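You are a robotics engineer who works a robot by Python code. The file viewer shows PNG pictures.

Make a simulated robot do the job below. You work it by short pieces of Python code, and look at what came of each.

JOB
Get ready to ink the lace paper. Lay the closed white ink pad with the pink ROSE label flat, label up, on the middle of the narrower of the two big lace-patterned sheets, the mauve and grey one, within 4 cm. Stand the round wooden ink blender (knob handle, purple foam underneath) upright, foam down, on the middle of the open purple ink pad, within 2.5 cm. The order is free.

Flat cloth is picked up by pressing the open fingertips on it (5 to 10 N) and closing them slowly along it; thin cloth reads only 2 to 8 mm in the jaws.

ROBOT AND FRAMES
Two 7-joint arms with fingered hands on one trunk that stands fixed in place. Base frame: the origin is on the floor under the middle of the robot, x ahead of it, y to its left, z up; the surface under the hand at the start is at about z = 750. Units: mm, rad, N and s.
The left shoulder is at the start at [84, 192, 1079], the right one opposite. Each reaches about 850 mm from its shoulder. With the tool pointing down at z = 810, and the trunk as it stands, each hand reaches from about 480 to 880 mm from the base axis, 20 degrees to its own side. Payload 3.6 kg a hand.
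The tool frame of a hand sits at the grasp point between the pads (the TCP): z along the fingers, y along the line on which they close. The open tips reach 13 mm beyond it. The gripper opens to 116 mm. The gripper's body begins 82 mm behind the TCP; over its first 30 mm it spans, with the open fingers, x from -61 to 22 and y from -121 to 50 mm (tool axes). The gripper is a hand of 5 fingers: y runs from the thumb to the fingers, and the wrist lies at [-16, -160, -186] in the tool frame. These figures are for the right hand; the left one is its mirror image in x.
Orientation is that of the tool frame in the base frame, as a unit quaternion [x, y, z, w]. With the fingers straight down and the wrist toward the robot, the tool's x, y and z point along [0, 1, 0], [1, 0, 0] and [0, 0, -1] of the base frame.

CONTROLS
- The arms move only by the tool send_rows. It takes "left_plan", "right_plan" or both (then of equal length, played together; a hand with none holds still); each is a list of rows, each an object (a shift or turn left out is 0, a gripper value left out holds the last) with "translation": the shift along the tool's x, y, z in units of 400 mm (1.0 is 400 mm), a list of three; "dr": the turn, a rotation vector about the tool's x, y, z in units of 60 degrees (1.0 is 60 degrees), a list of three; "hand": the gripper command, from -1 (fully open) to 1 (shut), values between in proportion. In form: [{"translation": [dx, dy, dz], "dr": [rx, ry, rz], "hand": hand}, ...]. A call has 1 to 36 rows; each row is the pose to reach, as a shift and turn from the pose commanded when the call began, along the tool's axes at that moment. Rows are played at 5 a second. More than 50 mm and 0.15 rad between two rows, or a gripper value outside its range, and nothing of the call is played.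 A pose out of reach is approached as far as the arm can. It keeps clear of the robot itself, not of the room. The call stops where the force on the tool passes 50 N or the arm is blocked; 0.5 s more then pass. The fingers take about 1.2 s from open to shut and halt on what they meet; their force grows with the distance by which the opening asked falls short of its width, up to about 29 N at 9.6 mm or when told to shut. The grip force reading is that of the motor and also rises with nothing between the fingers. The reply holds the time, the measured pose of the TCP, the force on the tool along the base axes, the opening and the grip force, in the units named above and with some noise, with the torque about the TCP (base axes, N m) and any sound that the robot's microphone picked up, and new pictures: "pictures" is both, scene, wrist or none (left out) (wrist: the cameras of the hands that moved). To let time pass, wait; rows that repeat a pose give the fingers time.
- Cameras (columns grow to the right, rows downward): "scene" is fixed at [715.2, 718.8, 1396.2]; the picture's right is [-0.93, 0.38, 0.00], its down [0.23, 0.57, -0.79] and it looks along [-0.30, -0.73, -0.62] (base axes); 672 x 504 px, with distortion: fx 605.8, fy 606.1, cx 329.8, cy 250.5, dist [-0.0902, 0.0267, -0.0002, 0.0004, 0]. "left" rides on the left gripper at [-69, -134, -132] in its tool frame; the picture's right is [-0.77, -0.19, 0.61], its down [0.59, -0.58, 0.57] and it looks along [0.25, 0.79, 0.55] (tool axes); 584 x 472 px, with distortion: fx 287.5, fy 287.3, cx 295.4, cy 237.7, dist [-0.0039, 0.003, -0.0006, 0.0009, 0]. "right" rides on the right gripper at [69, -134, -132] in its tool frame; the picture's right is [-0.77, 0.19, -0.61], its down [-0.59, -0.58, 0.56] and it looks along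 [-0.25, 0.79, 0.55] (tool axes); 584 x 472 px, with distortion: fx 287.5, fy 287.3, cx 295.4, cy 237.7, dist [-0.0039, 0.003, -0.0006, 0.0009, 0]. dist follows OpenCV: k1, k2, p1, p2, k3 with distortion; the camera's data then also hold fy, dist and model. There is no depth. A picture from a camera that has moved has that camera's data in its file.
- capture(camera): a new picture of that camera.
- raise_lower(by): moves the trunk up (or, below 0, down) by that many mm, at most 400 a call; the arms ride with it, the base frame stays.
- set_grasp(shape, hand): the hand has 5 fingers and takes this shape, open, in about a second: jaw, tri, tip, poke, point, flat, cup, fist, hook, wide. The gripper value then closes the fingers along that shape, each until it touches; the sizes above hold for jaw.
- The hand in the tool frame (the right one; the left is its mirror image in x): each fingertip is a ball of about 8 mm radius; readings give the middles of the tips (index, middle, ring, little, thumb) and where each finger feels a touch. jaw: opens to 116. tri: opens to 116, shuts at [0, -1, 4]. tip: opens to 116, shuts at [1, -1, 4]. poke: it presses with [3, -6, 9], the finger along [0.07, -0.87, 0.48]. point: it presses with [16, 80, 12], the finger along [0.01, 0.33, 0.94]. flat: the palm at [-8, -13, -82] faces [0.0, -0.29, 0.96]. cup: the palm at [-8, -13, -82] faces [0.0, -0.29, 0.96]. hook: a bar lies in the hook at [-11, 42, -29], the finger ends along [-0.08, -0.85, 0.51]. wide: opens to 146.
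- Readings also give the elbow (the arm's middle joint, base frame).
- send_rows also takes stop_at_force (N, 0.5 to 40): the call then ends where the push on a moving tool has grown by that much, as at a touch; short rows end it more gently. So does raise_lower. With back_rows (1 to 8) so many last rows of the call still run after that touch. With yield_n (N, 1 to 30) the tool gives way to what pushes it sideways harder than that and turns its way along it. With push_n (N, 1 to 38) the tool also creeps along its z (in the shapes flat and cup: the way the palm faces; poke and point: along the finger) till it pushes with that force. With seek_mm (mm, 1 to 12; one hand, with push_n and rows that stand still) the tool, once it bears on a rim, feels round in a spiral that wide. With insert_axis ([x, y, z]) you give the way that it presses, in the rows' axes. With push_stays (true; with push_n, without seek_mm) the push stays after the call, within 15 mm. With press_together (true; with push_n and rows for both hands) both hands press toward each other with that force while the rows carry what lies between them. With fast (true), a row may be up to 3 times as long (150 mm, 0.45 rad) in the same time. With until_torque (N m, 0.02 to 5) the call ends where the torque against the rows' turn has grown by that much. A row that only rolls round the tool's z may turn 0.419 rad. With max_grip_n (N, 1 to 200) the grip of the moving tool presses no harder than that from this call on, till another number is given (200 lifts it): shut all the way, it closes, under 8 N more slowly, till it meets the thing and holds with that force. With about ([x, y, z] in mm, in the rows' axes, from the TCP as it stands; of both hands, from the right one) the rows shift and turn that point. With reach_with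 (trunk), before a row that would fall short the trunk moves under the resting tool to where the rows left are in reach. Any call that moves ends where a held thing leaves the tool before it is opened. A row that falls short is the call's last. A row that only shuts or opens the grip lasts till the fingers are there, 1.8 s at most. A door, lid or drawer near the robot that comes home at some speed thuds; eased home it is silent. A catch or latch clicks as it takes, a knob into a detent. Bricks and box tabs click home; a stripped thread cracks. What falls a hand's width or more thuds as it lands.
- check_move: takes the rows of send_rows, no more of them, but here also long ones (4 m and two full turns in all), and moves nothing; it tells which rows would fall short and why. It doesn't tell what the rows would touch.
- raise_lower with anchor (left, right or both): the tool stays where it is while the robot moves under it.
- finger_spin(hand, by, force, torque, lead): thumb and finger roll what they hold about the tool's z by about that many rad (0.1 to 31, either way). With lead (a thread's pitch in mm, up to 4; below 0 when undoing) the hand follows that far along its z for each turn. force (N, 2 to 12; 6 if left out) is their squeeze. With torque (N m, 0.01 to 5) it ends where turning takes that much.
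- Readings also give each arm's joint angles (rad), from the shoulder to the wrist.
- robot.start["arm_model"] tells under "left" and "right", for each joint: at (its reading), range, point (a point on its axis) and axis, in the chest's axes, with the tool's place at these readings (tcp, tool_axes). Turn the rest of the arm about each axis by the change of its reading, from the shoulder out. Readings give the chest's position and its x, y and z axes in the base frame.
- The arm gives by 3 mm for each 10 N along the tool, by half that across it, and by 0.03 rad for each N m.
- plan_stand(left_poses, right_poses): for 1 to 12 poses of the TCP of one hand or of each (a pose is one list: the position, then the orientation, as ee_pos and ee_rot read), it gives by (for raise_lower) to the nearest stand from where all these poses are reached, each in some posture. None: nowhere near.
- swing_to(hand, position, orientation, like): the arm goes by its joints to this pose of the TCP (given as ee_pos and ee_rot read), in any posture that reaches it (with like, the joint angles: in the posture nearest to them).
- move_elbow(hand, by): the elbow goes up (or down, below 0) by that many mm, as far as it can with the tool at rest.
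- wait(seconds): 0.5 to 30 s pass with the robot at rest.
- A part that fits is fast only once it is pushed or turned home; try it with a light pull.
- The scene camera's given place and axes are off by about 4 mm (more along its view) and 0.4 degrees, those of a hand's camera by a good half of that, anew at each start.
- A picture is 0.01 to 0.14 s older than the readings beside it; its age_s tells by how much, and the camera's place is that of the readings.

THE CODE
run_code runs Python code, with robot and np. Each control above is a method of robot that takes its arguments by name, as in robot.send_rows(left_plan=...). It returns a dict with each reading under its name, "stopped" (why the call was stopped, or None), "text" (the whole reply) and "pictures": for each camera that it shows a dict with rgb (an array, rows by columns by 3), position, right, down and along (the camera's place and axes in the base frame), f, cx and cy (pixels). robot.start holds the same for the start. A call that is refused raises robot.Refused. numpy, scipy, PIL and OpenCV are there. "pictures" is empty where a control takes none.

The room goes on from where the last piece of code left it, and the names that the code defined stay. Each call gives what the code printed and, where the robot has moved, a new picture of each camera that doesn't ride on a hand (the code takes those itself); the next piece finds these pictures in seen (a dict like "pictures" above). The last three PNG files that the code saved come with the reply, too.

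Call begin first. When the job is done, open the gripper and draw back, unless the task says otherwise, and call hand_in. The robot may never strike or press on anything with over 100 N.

Request:
begin()

```text
The code runs in /workdir/runs/start0.
clock: 0.0
left_ee_pos: [489.5, 343.9, 1040.6]
left_ee_rot: [0.707, 0.707, 0.0, 0.0]
left_wrist_force: [-0.1, 0.9, -0.2]
left_wrist_torque: [0.0, -0.01, -0.01]
left_width: 115.8
left_grip_force: 0.0
left_shape: jaw
left_fingertips: [[-9.5, 65.3, 4.8], [9.5, 65.8, 5.3], [28.4, 66.3, -0.1], [43.4, 66.0, -21.0], [0.8, -67.0, 4.7]]
left_joint angles: [0.463, 1.325, 0.489, 2.171, 1.257, -1.648, 0.56]
left_elbow: [165.7, 489.7, 1027.6]
right_ee_pos: [550.0, -146.7, 951.5]
right_ee_rot: [0.708, 0.707, 0.0, -0.001]
right_wrist_force: [-0.1, -0.1, 0.1]
right_wrist_torque: [0.01, 0.0, -0.03]
right_width: 116.2
right_grip_force: 0.0
right_shape: jaw
right_fingertips: [[8.9, 66.4, 5.1], [-10.2, 66.2, 4.6], [-27.5, 66.2, -0.1], [-44.4, 65.8, -20.2], [1.0, -66.9, 4.2]]
right_joint angles: [0.92, 0.698, -0.209, 2.283, 0.552, -1.96, 0.78]
right_elbow: [317.6, -344.7, 928.2]
trunk travel left (down, up): [-275.0, 487.0]
chest position: [56.2, -0.0, 1083.3]
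chest axes: [[0.9826, -0.0002, -0.1858], [0.0002, 1.0, -0.0002], [0.1858, 0.0001, 0.9826]]
at 0 s; pictures: scene
```

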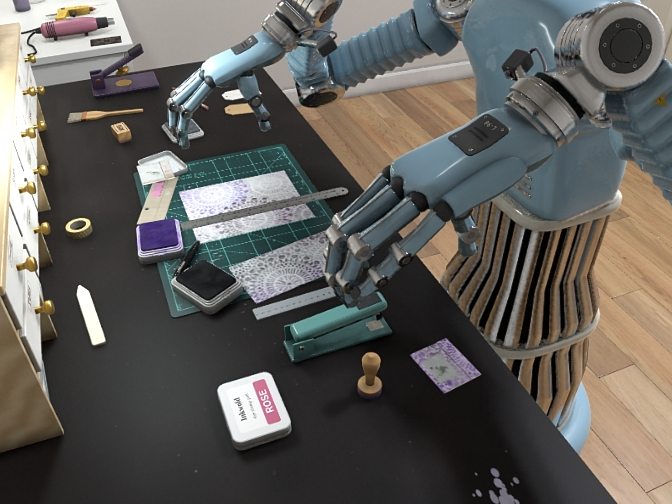

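```python
import cv2, os
from PIL import Image
print(robot.start.keys())
pics={}
for c in ['scene','left','right']:
    r=robot.capture(camera=c)
    p=r['pictures'][c]; pics[c]=p
    print(c,{k:v for k,v in p.items() if k!='rgb'})
    im=Image.fromarray(p['rgb']); im=im.resize((im.width*2,im.height*2),Image.LANCZOS); im.save(c+'.png')
print(robot.start['arm_model'])
```

```text
dict_keys(['stopped', 'text', 'clock', 'left_ee_pos', 'left_ee_rot', 'left_wrist_force', 'left_wrist_torque', 'left_width', 'left_grip_force', 'left_shape', 'left_fingertips', 'left_joint angles', 'left_elbow', 'right_ee_pos', 'right_ee_rot', 'right_wrist_force', 'right_wrist_torque', 'right_width', 'right_grip_force', 'right_shape', 'right_fingertips', 'right_joint angles', 'right_elbow', 'trunk travel left (down, up)', 'chest position', 'chest axes', 'pictures', 'arm_model'])
scene {'position': array([ 715.2,  718.8, 1396.2]), 'right': array([-0.926 ,  0.3774,  0.    ]), 'down': array([ 0.2327,  0.5708, -0.7874]), 'along': array([-0.2972, -0.7292, -0.6164]), 'f': 605.8, 'cx': 329.8, 'cy': 250.5, 'fy': 606.1, 'dist': array([-0.0902,  0.0267, -0.0002,  0.0004,  0.    ]), 'model': 'radial', 'age_s': 0.076}
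left {'position': array([ 357.5,  275.7, 1172. ]), 'right': array([-0.1859, -0.7685, -0.6122]), 'down': array([-0.5782,  0.5893, -0.5641]), 'along': array([ 0.7944,  0.2492, -0.5539]), 'f': 287.5, 'cx': 295.4, 'cy': 237.7, 'fy': 287.3, 'dist': array([-0.0039,  0.003 , -0.0006,  0.0009,  0.    ]), 'model': 'radial', 'age_s': 0.044}
right {'position': array([ 416.5,  -78.6, 1084.1]), 'right': array([ 0.1881, -0.769 ,  0.611 ]), 'down': array([-0.5772, -0.5899, -0.5647]), 'along': array([ 0.7946, -0.2464, -0.5548]), 'f': 287.5, 'cx': 295.4, 'cy': 237.7, 'fy': 287.3, 'dist': array([-0.0039,  0.003 , -0.0006,  0.0009,  0.    ]), 'model': 'radial', 'age_s': 0.02}
{'left': {'at': [0.46269, 1.32401, 0.48869, 2.17154, 1.25646, -1.64829, 0.56077], 'range': [[-1.15192, 2.96706], [-0.40143, 2.56563], [-2.56563, 2.56563], [0.03491, 2.51327], [-2.86234, 2.86234], [-2.00713, 2.00713], [-3.00197, 3.00197]], 'point': [[19.6, 124.4, 0.0], [28.6, 191.8, 2.1], [50.3, 281.1, -15.9], [118.8, 489.6, -34.7], [168.8, 463.9, 43.9], [241.8, 360.0, 193.1], [288.8, 360.0, 164.5]], 'axis': [[0.0001, -0.9553, -0.2957], [0.8947, -0.132, 0.4268], [-0.2322, -0.9536, 0.1919], [0.757, -0.301, -0.58], [-0.3726, 0.5303, -0.7615], [-0.2765, -0.8468, -0.4544], [-0.8544, 0.0001, 0.5197]], 'slides': [False, False, False, False, False, False, False], 'tcp': [433.7, 343.8, 39.7], 'tool_axes': [[0.0002, 1.0, 0.0001], [0.9826, -0.0002, 0.1855], [0.1855, 0.0001, -0.9826]]}, 'right': {'at': [0.92014, 0.69778, -0.20874, 2.28272, 0.55187, -1.95983, 0.77981], 'range': [[-1.15192, 2.96706], [-0.40143, 2.56563], [-2.56563, 2.56563], [0.03491, 2.51327], [-2.86234, 2.86234], [-2.00713, 2.00713], [-3.00197, 3.00197]], 'point': [[19.6, -124.8, 0.0], [35.6, -190.4, 7.6], [104.3, -240.5, -31.6], [283.7, -345.8, -104.4], [314.0,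 -290.0, -31.5], [317.4, -162.5, 117.1], [364.4, -162.5, 88.5]], 'axis': [[-0.0001, -0.9554, 0.2954], [-0.6055, -0.235, -0.7604], [0.7337, -0.5351, -0.4188], [-0.1762, -0.7451, 0.6432], [0.0175, 0.651, 0.7589], [0.3659, -0.7105, 0.6011], [0.8543, 0.0003, -0.5198]], 'slides': [False, False, False, False, False, False, False], 'tcp': [509.3, -146.3, -36.3], 'tool_axes': [[-0.0005, 1.0, -0.0004], [0.9827, 0.0006, 0.1854], [0.1854, -0.0003, -0.9827]]}}
at 0 s; pictures: scene.png, left.png, right.png
```

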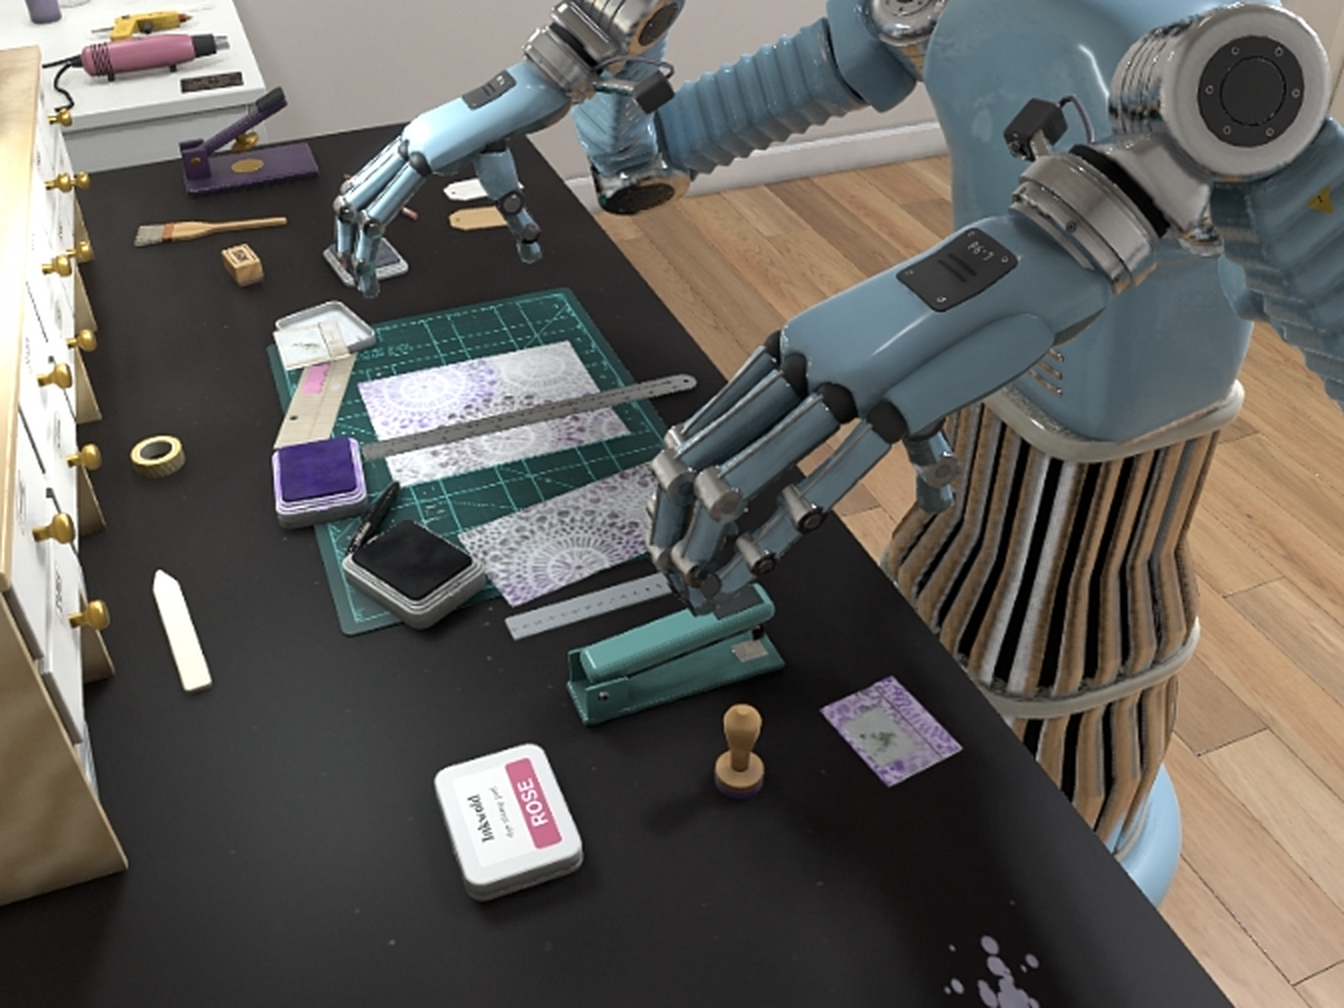

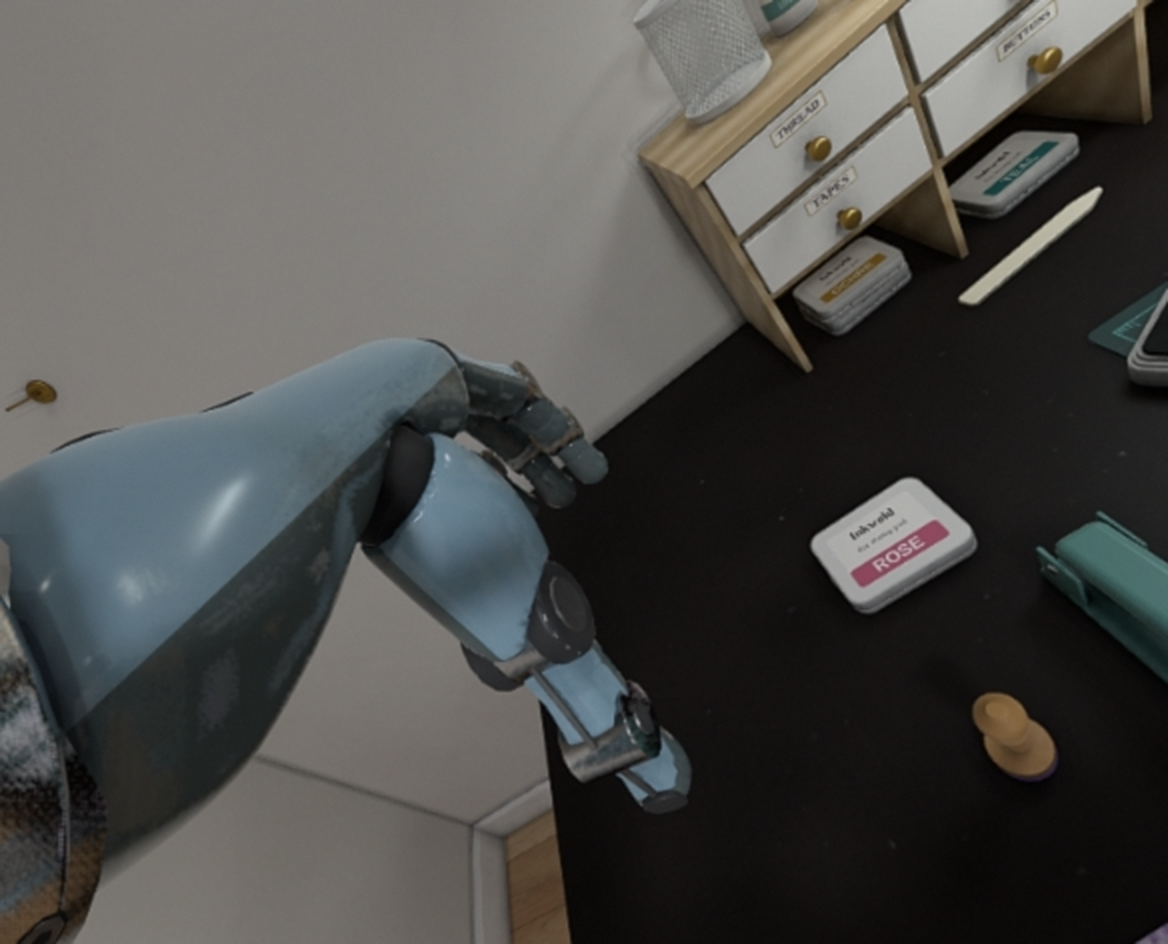

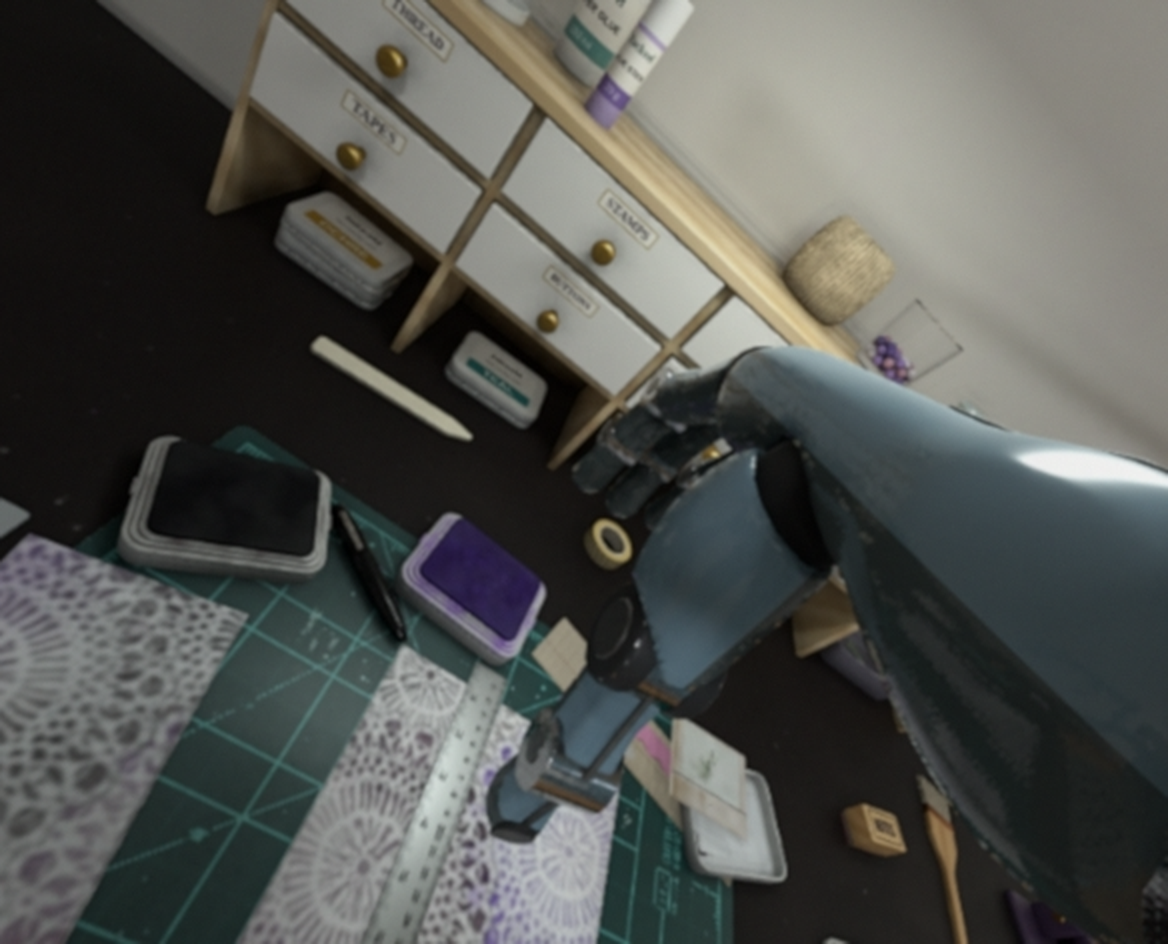

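```python
from scipy.spatial.transform import Rotation as R
def KD(p):
    return np.array([[p['f'],0,p['cx']],[0,p.get('fy',p['f']),p['cy']],[0,0,1.]]), np.array(p.get('dist',[0]*5),float)
def ray(p,u,v):
    K,D=KD(p)
    x,y=cv2.undistortPoints(np.array([[[u,v]]],float),K,D)[0,0]
    d=np.array(p['right'])*x+np.array(p['down'])*y+np.array(p['along'])
    return np.array(p['position'],float), d/np.linalg.norm(d)
def onz(p,u,v,z):
    o,d=ray(p,u,v); return o+d*(z-o[2])/d[2]
def proj(p,P):
    P=np.atleast_2d(np.array(P,float))-p['position']
    C=np.stack([P@p['right'],P@p['down'],P@p['along']],1)
    K,D=KD(p)
    return cv2.projectPoints(C,np.zeros(3),np.zeros(3),K,D)[0][:,0]
def tri(*obs):
    A=np.zeros((3,3));b=np.zeros(3)
    rs=[ray(*o) for o in obs]
    for o,d in rs:
        M=np.eye(3)-np.outer(d,d);A+=M;b+=M@o
    X=np.linalg.solve(A,b)
    return X,[np.linalg.norm(np.cross(X-o,d)) for o,d in rs]
def crop(p,box,s,name,grid=True,gain=1.0):
    from PIL import ImageDraw
    im=Image.fromarray(np.clip(p['rgb'].astype(float)*gain,0,255).astype(np.uint8)).crop(box); im=im.resize((im.width*s,im.height*s),Image.BICUBIC)
    if grid:
        d=ImageDraw.Draw(im)
        for u in range((box[0]//10+1)*10,box[2],10):
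            d.line([((u-box[0]+.5)*s,0),((u-box[0]+.5)*s,8)],fill=(255,255,0)); 
            if u%20==0:d.text(((u-box[0]+.5)*s-8,10),str(u),fill=(255,255,0))
        for v in range((box[1]//10+1)*10,box[3],10):
            d.line([(0,(v-box[1]+.5)*s),(8,(v-box[1]+.5)*s)],fill=(255,255,0))
            if v%20==0:d.text((10,(v-box[1]+.5)*s-5),str(v),fill=(255,255,0))
    im.save(name)
def ortho(p,z,xr,yr,s,name=None,gain=1.0,grid=True):
    # top view: x up, y left
    from PIL import ImageDraw
    xs=np.arange(xr[1],xr[0],-1/s); ys=np.arange(yr[1],yr[0],-1/s)
    Y,X=np.meshgrid(ys,xs)
    P=np.stack([X.ravel(),Y.ravel(),np.full(X.size,z)],1)-p['position']
    C=np.stack([P@p['right'],P@p['down'],P@p['along']],1)
    x=C[:,0]/C[:,2];y=C[:,1]/C[:,2];r2=x*x+y*y
    K,D=KD(p);k1,k2,p1,p2,k3=D
    f=1+k1*r2+k2*r2*r2+k3*r2**3
    xd=x*f+2*p1*x*y+p2*(r2+2*x*x);yd=y*f+p1*(r2+2*y*y)+2*p2*x*y
    u=(K[0,0]*xd+K[0,2]);v=(K[1,1]*yd+K[1,2])
    u[C[:,2]<=0]=-10
    o=cv2.remap(p['rgb'],u.reshape(X.shape).astype(np.float32),v.reshape(X.shape).astype(np.float32),cv2.INTER_CUBIC)
    im=Image.fromarray(np.clip(o.astype(float)*gain,0,255).astype(np.uint8))
    if grid:
        d=ImageDraw.Draw(im,'RGBA')
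        st=50 if (xr[1]-xr[0])>260 else 20
        for gx in range(int(np.ceil(xr[0]/st))*st,int(xr[1]),st):
            d.line([(0,(xr[1]-gx)*s),(im.width,(xr[1]-gx)*s)],fill=(255,255,0,70)); d.text((2,(xr[1]-gx)*s),str(gx),fill=(255,255,0))
        for gy in range(int(np.ceil(yr[0]/st))*st,int(yr[1]),st):
            d.line([((yr[1]-gy)*s,0),((yr[1]-gy)*s,im.height)],fill=(255,255,0,70)); d.text(((yr[1]-gy)*s+2,2),str(gy),fill=(255,255,0))
    if name: im.save(name)
    return im
S=pics['scene'];L=pics['left'];Rr=pics['right']
ortho(S,750,(250,850),(-400,500),1.5,'o_scene.png')
print('blender top',tri((S,371.5,355),(L,499,354)))
print('rose corner',tri((S,266,402),(L,450,277)))
print('purple',tri((S,160,235),(Rr,241,290)))
crop(S,(200,330,420,470),5,'c1.png')
crop(L,(390,220,584,410),5,'c2.png',gain=1.5)
```

```text
blender top (array([475.61672082, 261.983203  , 830.58975232]), [np.float64(2.826783383398473), np.float64(2.826783383398493)])
rose corner (array([609.17727844, 242.43948714, 777.56114348]), [np.float64(1.2319135955302503), np.float64(1.2319135955301987)])
purple (array([ 672.40878039, -159.96704484,  780.70186244]), [np.float64(0.48007504999663625), np.float64(0.48007504999657014)])
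at 0 s; pictures: o_scene.png, c1.png, c2.png
```

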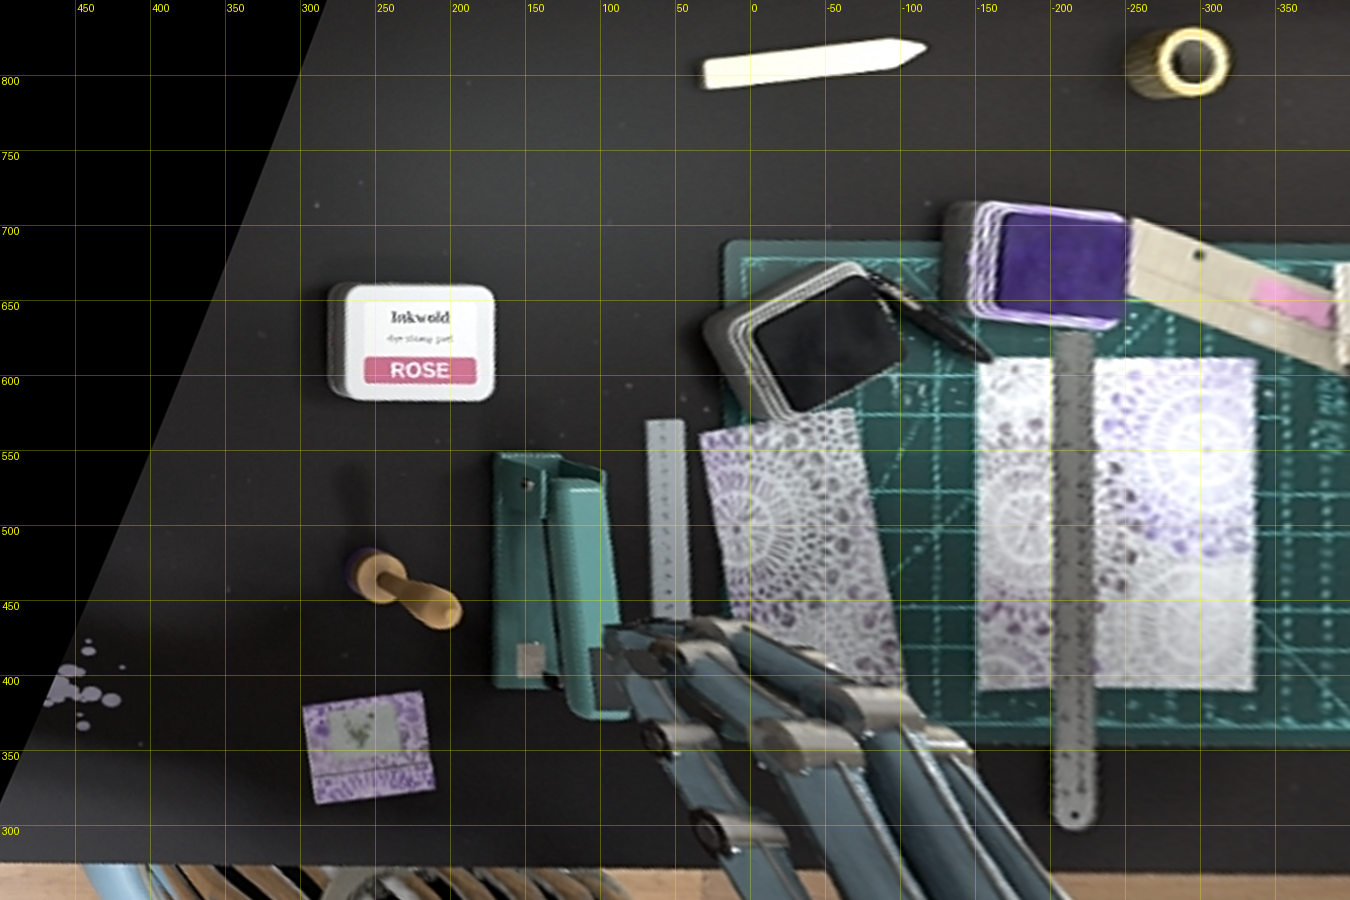

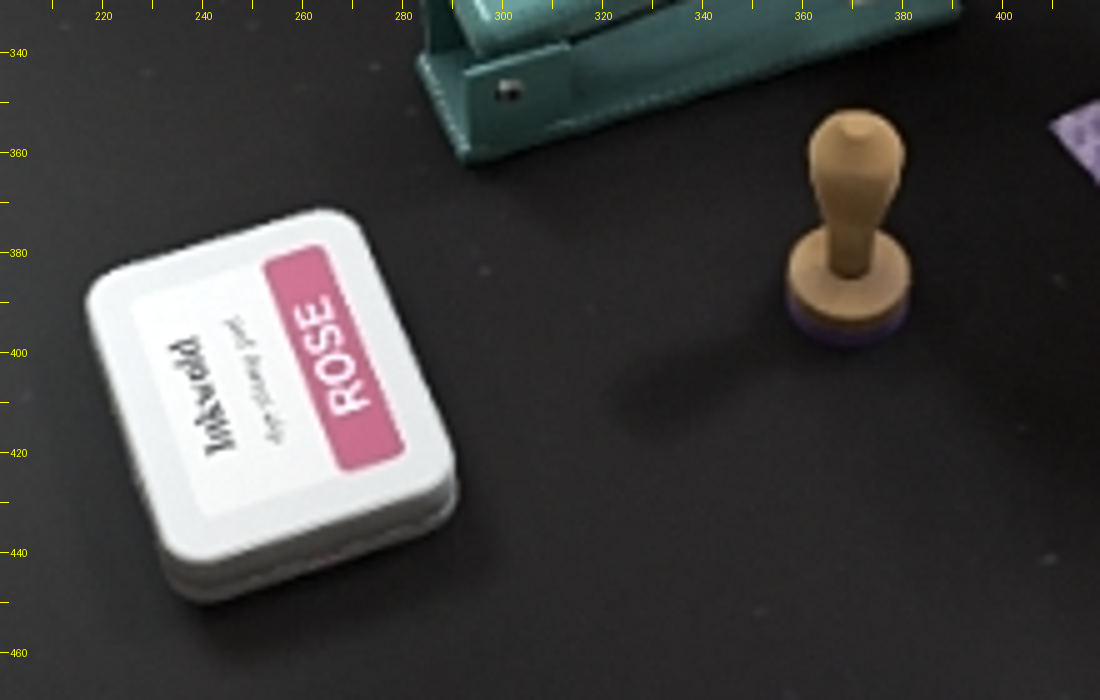

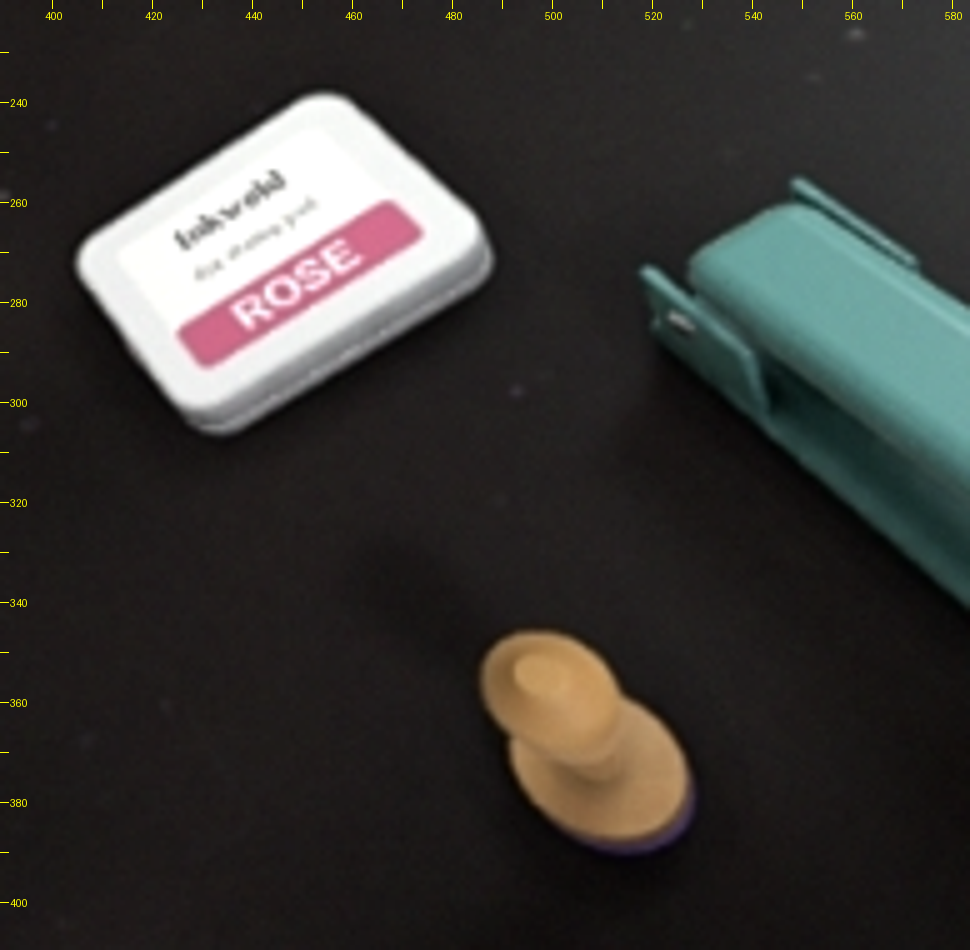

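```python
from scipy.spatial.transform import Slerp
last={k:v for k,v in robot.start.items()}
def upd(r):
    for k,v in r.items(): last[k]=v
    return r
def pose(h): return np.array(last[h+'_ee_pos'],float), R.from_quat(last[h+'_ee_rot'])
R0=R.from_matrix(np.array([[0,1,0],[1,0,0],[0,0,-1.]]).T)
def ori(yaw=0,pitch=0,roll=0):
    # yaw about base z (deg, + to left); pitch about tool x ; roll about tool y
    return R.from_euler('z',yaw,degrees=True)*R0*R.from_euler('x',pitch,degrees=True)*R.from_euler('y',roll,degrees=True)
def rows(h,wps,step=30,astep=0.1,grip=None,hold=0,ease=True):
    p0,r0=pose(h); out=[]; pc,rc=p0,r0
    for (p,r) in wps:
        p=pc if p is None else np.array(p,float); r=rc if r is None else r
        rv=(rc.inv()*r).as_rotvec()
        n=max(1,int(np.ceil(np.linalg.norm(p-pc)/step)),int(np.ceil(np.linalg.norm(rv)/astep)))
        ts=list(np.arange(1,n+1)/n)
        if ease and n>=3: ts=[0.4/n]+ts[:-1]+[1-0.4/n,1]
        for t in ts:
            pp=pc+(p-pc)*t; rr=rc*R.from_rotvec(rv*t)
            row={'translation':list(map(float,r0.inv().apply(pp-p0)/400)),'dr':list(map(float,(r0.inv()*rr).as_rotvec()/(np.pi/3)))}
            if grip is not None: row['hand']=float(grip)
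            out.append(row)
        pc,rc=p,r
    out+= [dict(out[-1]) for _ in range(hold)]
    return out
def show(r,h):
    print('stopped:',r['stopped'],'| t',r['clock'])
    print(' pos',r[h+'_ee_pos'],'rot',r[h+'_ee_rot'],'F',r[h+'_wrist_force'],'T',r[h+'_wrist_torque'],'w',r[h+'_width'],'gf',r[h+'_grip_force'])
def mv(h,wps,step=30,astep=0.1,grip=None,hold=0,ease=True,**kw):
    r=upd(robot.send_rows(**{h+'_plan':rows(h,wps,step,astep,grip,hold,ease)},**kw)); show(r,h); return r
def chk(h,wps):
    r=robot.check_move(**{h+'_plan':rows(h,wps,step=100,astep=0.4,ease=False)}); print(r['text']); return r
def cap(c,name=None,s=2,gain=1.0):
    p=upd(robot.capture(camera=c))['pictures'][c]
    if name:
        im=Image.fromarray(np.clip(p['rgb'].astype(float)*gain,0,255).astype(np.uint8)); im.resize((im.width*s,im.height*s),Image.LANCZOS).save(name)
    return p
chk('left',[((420,420,1020),ori(0))])
chk('right',[((450,-200,1000),ori(0))])
```

```text
every row is in reach
left fingertips at the last pose, as now bent (base frame): [[486.0, 411.0, 1015.0], [486.0, 430.0, 1015.0], [486.0, 448.0, 1020.0], [486.0, 464.0, 1040.0], [353.0, 420.0, 1016.0]]
right hand would fall short: row 2 (row 2: joint 4, 6 at its end (1 is at the shoulder); short by 31.0 mm and 0.0 rad; another posture of the arm reaches the last pose; with reach_with the robot looks for a place from which the rows are in reach)
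right fingertips at the last pose, as now bent (base frame): [[516.0, -190.0, 996.0], [516.0, -209.0, 996.0], [516.0, -227.0, 1001.0], [516.0, -243.0, 1021.0], [383.0, -200.0, 997.0]]
at 0 s; pictures: scene
```

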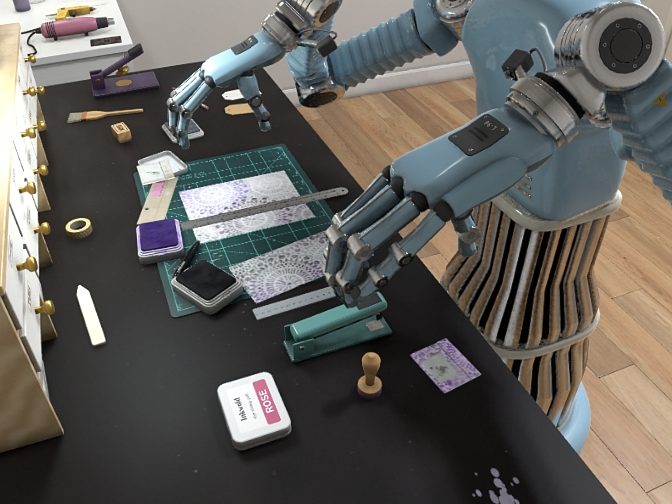

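```python
mv('left',[((420,430,1020),ori(0))])
chk('right',[((520,-230,990),ori(0))])
chk('right',[((500,-420,990),ori(0))])
mv('right',[((520,-230,990),ori(0))])
S2=cap('scene');L2=cap('left','left.png',gain=1.3);R2=cap('right','right.png',gain=1.3)
ortho(S2,752,(300,750),(-300,350),2,'o_scene.png')
```

```text
stopped: None | t 1.8
 pos [419.8, 430.9, 1019.7] rot [0.708, 0.707, 0.0, 0.0] F [-0.4, -0.9, -0.2] T [-0.01, 0.0, -0.01] w 115.8 gf 0.0
every row is in reach
right fingertips at the last pose, as now bent (base frame): [[585.0, -220.0, 987.0], [585.0, -239.0, 987.0], [585.0, -257.0, 992.0], [585.0, -273.0, 1012.0], [452.0, -230.0, 987.0]]
every row is in reach
right fingertips at the last pose, as now bent (base frame): [[566.0, -410.0, 987.0], [566.0, -429.0, 987.0], [566.0, -447.0, 992.0], [566.0, -463.0, 1012.0], [433.0, -420.0, 987.0]]
stopped: None | t 3.4
 pos [519.6, -228.2, 990.9] rot [0.708, 0.707, -0.001, -0.002] F [0.2, 0.2, 0.9] T [0.02, 0.02, 0.0] w 116.2 gf 0.1
at 3 s; pictures: scene, left.png, right.png, o_scene.png
```

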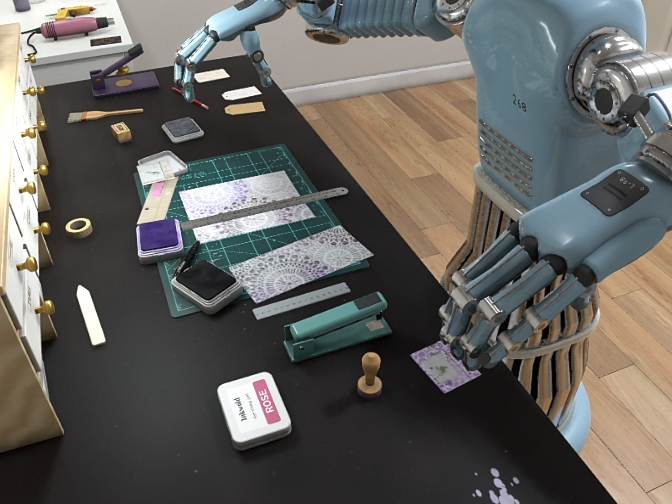

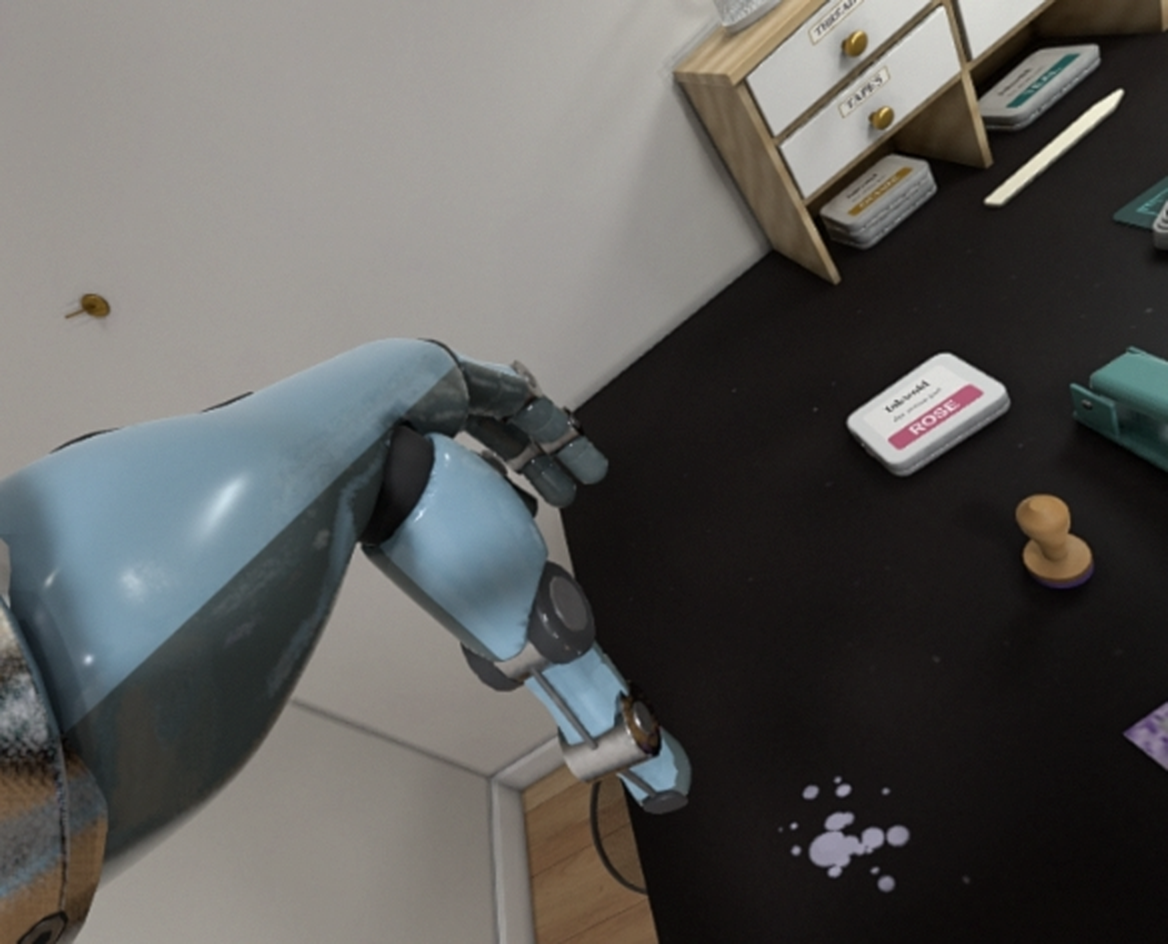

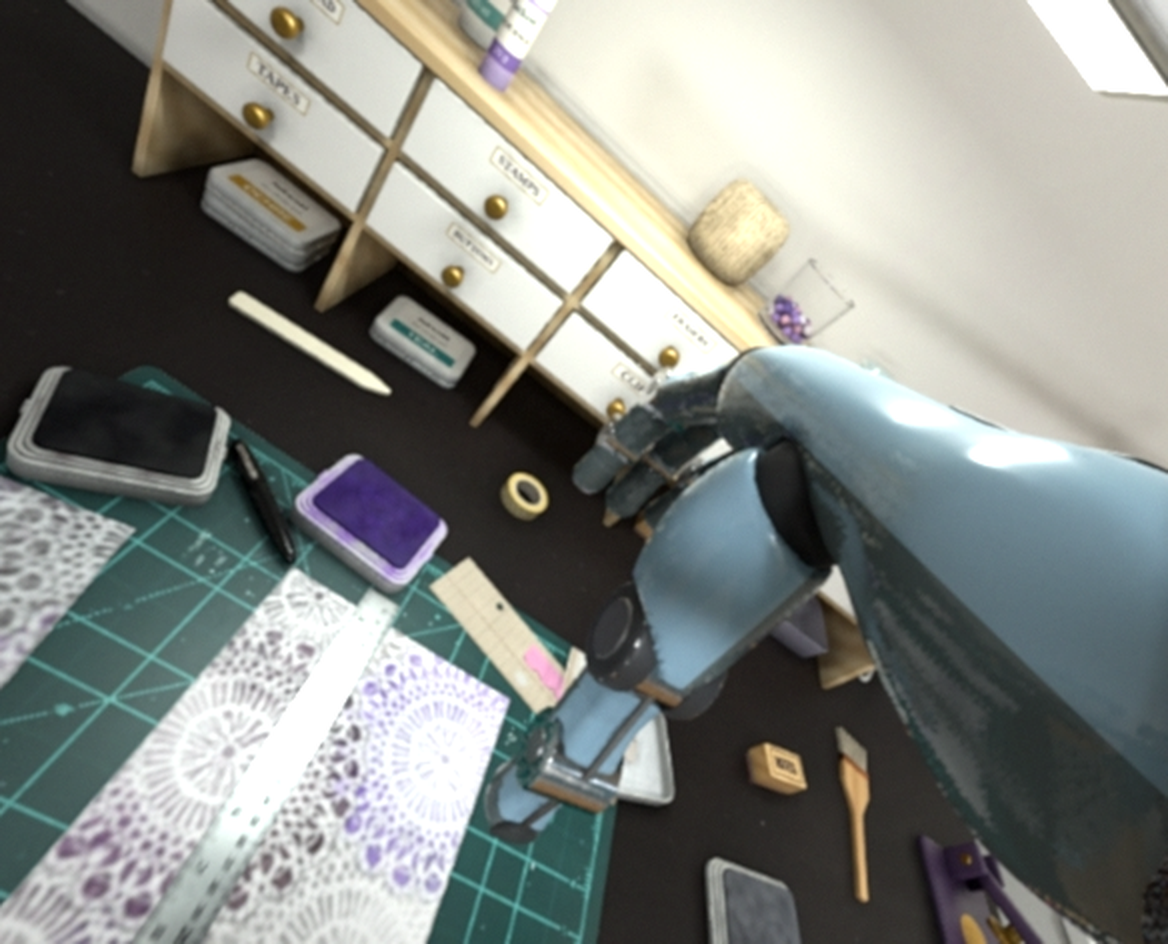

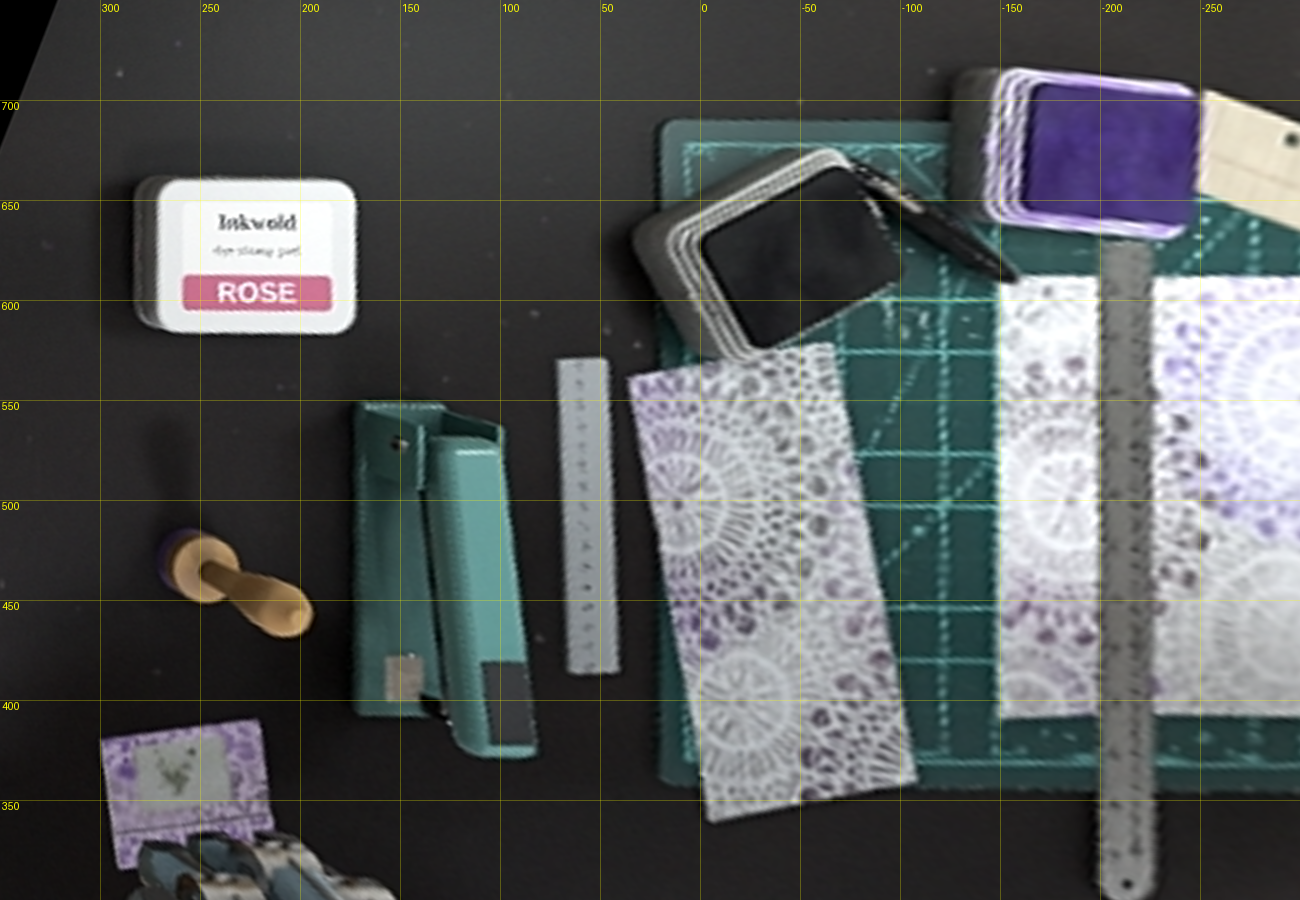

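```python
def stack(ims,name,horiz=True):
    W=sum(i.width for i in ims) if horiz else max(i.width for i in ims); H=max(i.height for i in ims) if horiz else sum(i.height for i in ims)
    o=Image.new('RGB',(W,H));k=0
    for i in ims:
        o.paste(i,(k,0) if horiz else (0,k)); k+=i.width if horiz else i.height
    o.save(name)
stack([ortho(p,772,(560,690),(170,310),3.5,gain=g) for p,g in [(S2,1),(L,1.4),(L2,1.4)]],'a.png')
stack([ortho(p,775,(610,740),(-240,-100),3.5,gain=g) for p,g in [(S2,1),(Rr,1.4),(R2,1.4)]],'b.png')
stack([ortho(p,752,(480,730),(-200,60),2,gain=g) for p,g in [(S2,1),(Rr,1.4),(R2,1.4)]],'c.png')
```

```text
at 3 s; pictures: a.png, b.png, c.png
```

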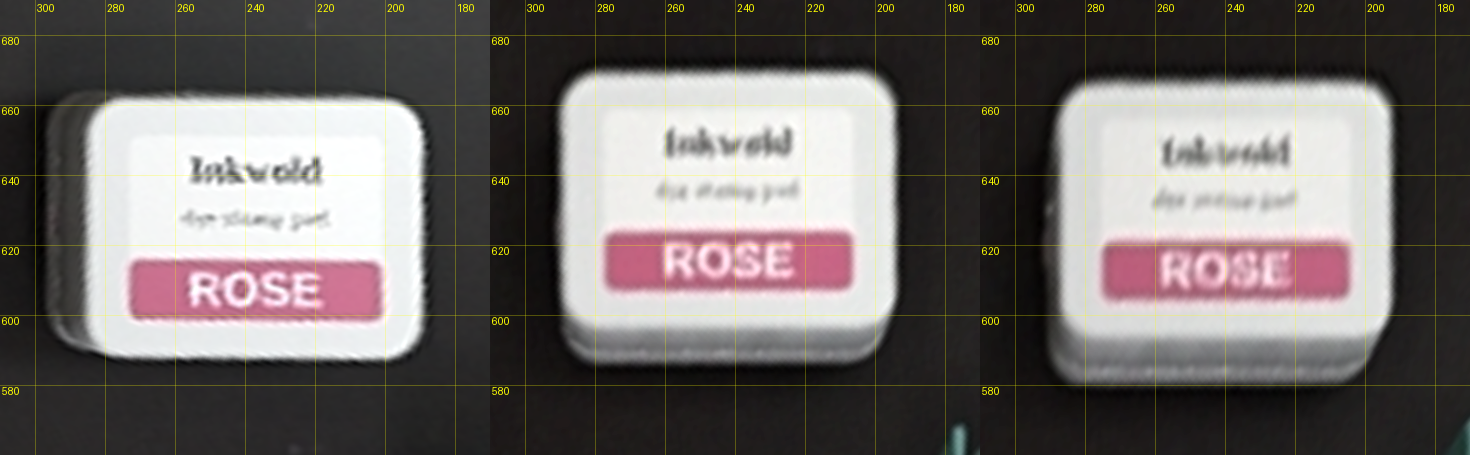

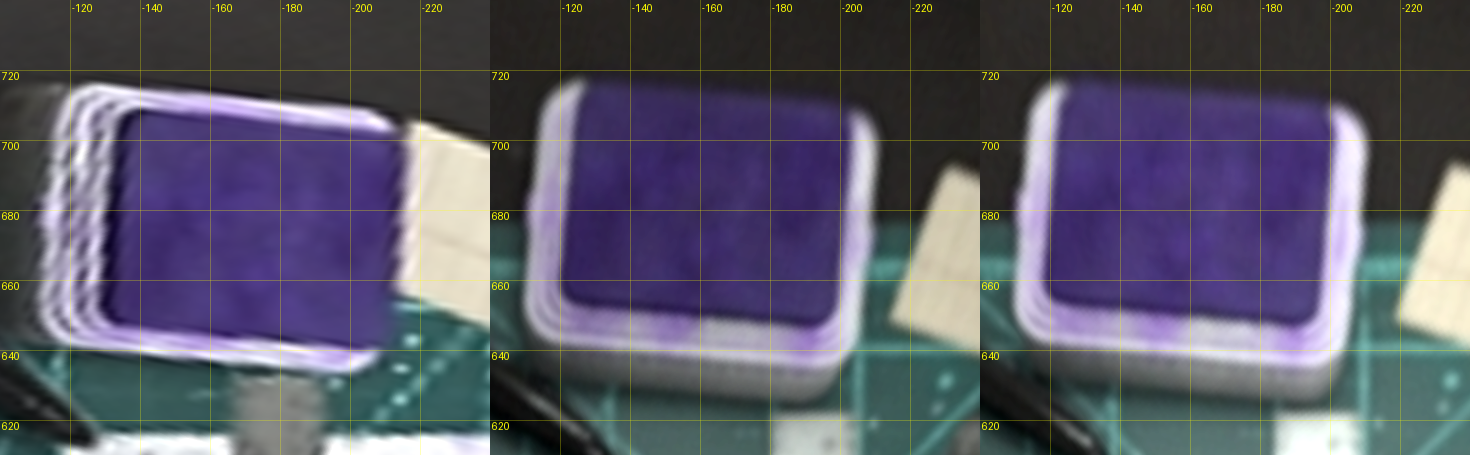

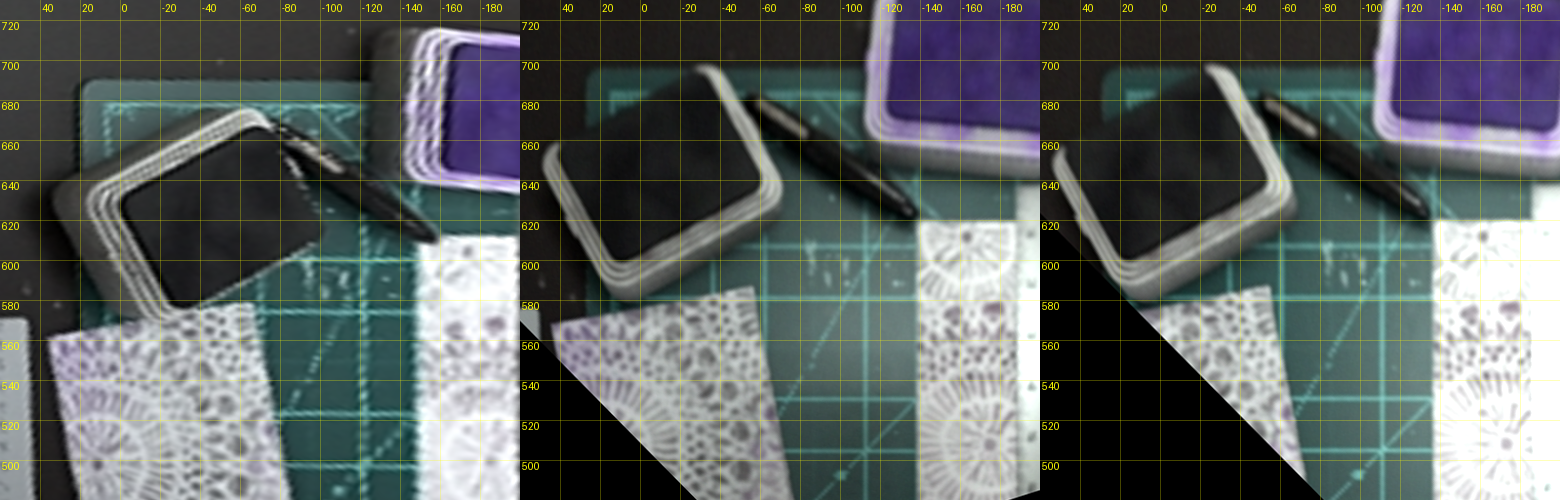

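```python
mv('right',[((500,-430,990),ori(0))])
mv('left',[((590,330,960),ori(0))])
L3=cap('left')
def grip(h,g,n=2,**kw):
    r=upd(robot.send_rows(**{h+'_plan':[{'hand':float(g)}]*n},**kw)); show(r,h); print(' tips',r[h+'_fingertips']); return r
for g in [-0.6,-0.3,0,0.3,0.55,-1]:
    grip('left',g)
mv('left',[((625,270,890),ori(0))])
L4=cap('left','left.png',gain=1.3)
stack([ortho(p,772,(560,690),(170,310),3.5,gain=g) for p,g in [(L3,1.4),(L4,1.4)]],'a.png')
```

```text
stopped: None | t 5.5
 pos [501.6, -432.0, 990.4] rot [0.706, 0.708, 0.002, 0.003] F [0.4, 0.5, -0.4] T [0.0, 0.03, 0.01] w 116.2 gf 0.1
stopped: None | t 7.8
 pos [589.6, 329.1, 961.9] rot [0.707, 0.707, 0.0, -0.001] F [0.4, 0.1, -0.1] T [0.01, 0.0, 0.01] w 115.8 gf 0.2
stopped: None | t 9.2
 pos [589.5, 329.1, 961.9] rot [0.707, 0.707, 0.0, -0.001] F [0.1, 0.4, 0.0] T [0.0, -0.05, -0.02] w 94.7 gf 0.1
 tips [[-8.8, 54.0, 5.2], [10.1, 54.5, 5.3], [27.6, 55.2, 0.1], [44.1, 58.0, -16.2], [-0.2, -54.8, 4.4]]
stopped: None | t 10.4
 pos [589.5, 329.1, 961.9] rot [0.707, 0.707, 0.0, -0.001] F [0.2, -0.9, -0.4] T [-0.03, 0.0, 0.0] w 75.4 gf 0.1
 tips [[-9.6, 44.6, 5.3], [9.3, 46.3, 5.9], [27.2, 46.7, -0.2], [44.0, 49.6, -15.8], [-0.1, -47.5, 4.7]]
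stopped: None | t 11.6
 pos [589.5, 329.1, 961.9] rot [0.707, 0.707, 0.0, -0.001] F [0.4, -0.4, -0.1] T [-0.03, -0.01, 0.03] w 57.7 gf 0.0
 tips [[-7.8, 36.4, 4.6], [10.8, 37.4, 5.2], [27.1, 38.5, -0.3], [44.2, 41.3, -17.2], [-0.3, -37.8, 4.8]]
stopped: None | t 13.0
 pos [589.5, 329.1, 961.9] rot [0.707, 0.707, 0.0, -0.001] F [0.7, 0.1, -0.1] T [0.02, -0.01, 0.03] w 42.5 gf 0.1
 tips [[-8.2, 27.9, 5.0], [10.4, 27.8, 4.5], [27.4, 29.4, -0.6], [43.4, 32.0, -16.4], [-0.2, -29.3, 4.7]]
stopped: None | t 14.3
 pos [589.5, 329.1, 961.9] rot [0.707, 0.707, 0.0, -0.001] F [0.3, -0.4, -0.3] T [0.03, 0.02, 0.02] w 26.7 gf 0.0
 tips [[-7.7, 19.4, 3.9], [9.0, 21.3, 3.5], [26.7, 21.6, -0.5], [44.1, 23.7, -16.6], [0.5, -21.8, 3.4]]
stopped: None | t 15.9
 pos [589.5, 329.1, 961.9] rot [0.707, 0.707, 0.0, -0.001] F [-0.3, -1.3, -0.4] T [-0.03, 0.01, -0.03] w 115.4 gf 0.0
 tips [[-8.5, 65.9, 5.3], [9.1, 65.6, 5.1], [26.5, 67.2, -0.7], [44.1, 65.8, -19.9], [0.5, -66.2, 3.6]]
stopped: None | t 17.5
 pos [627.2, 268.1, 889.8] rot [0.707, 0.707, 0.0, -0.001] F [0.1, 0.9, -0.2] T [0.0, -0.03, 0.03] w 115.4 gf 0.0
at 18 s; pictures: scene, left.png, a.png
```

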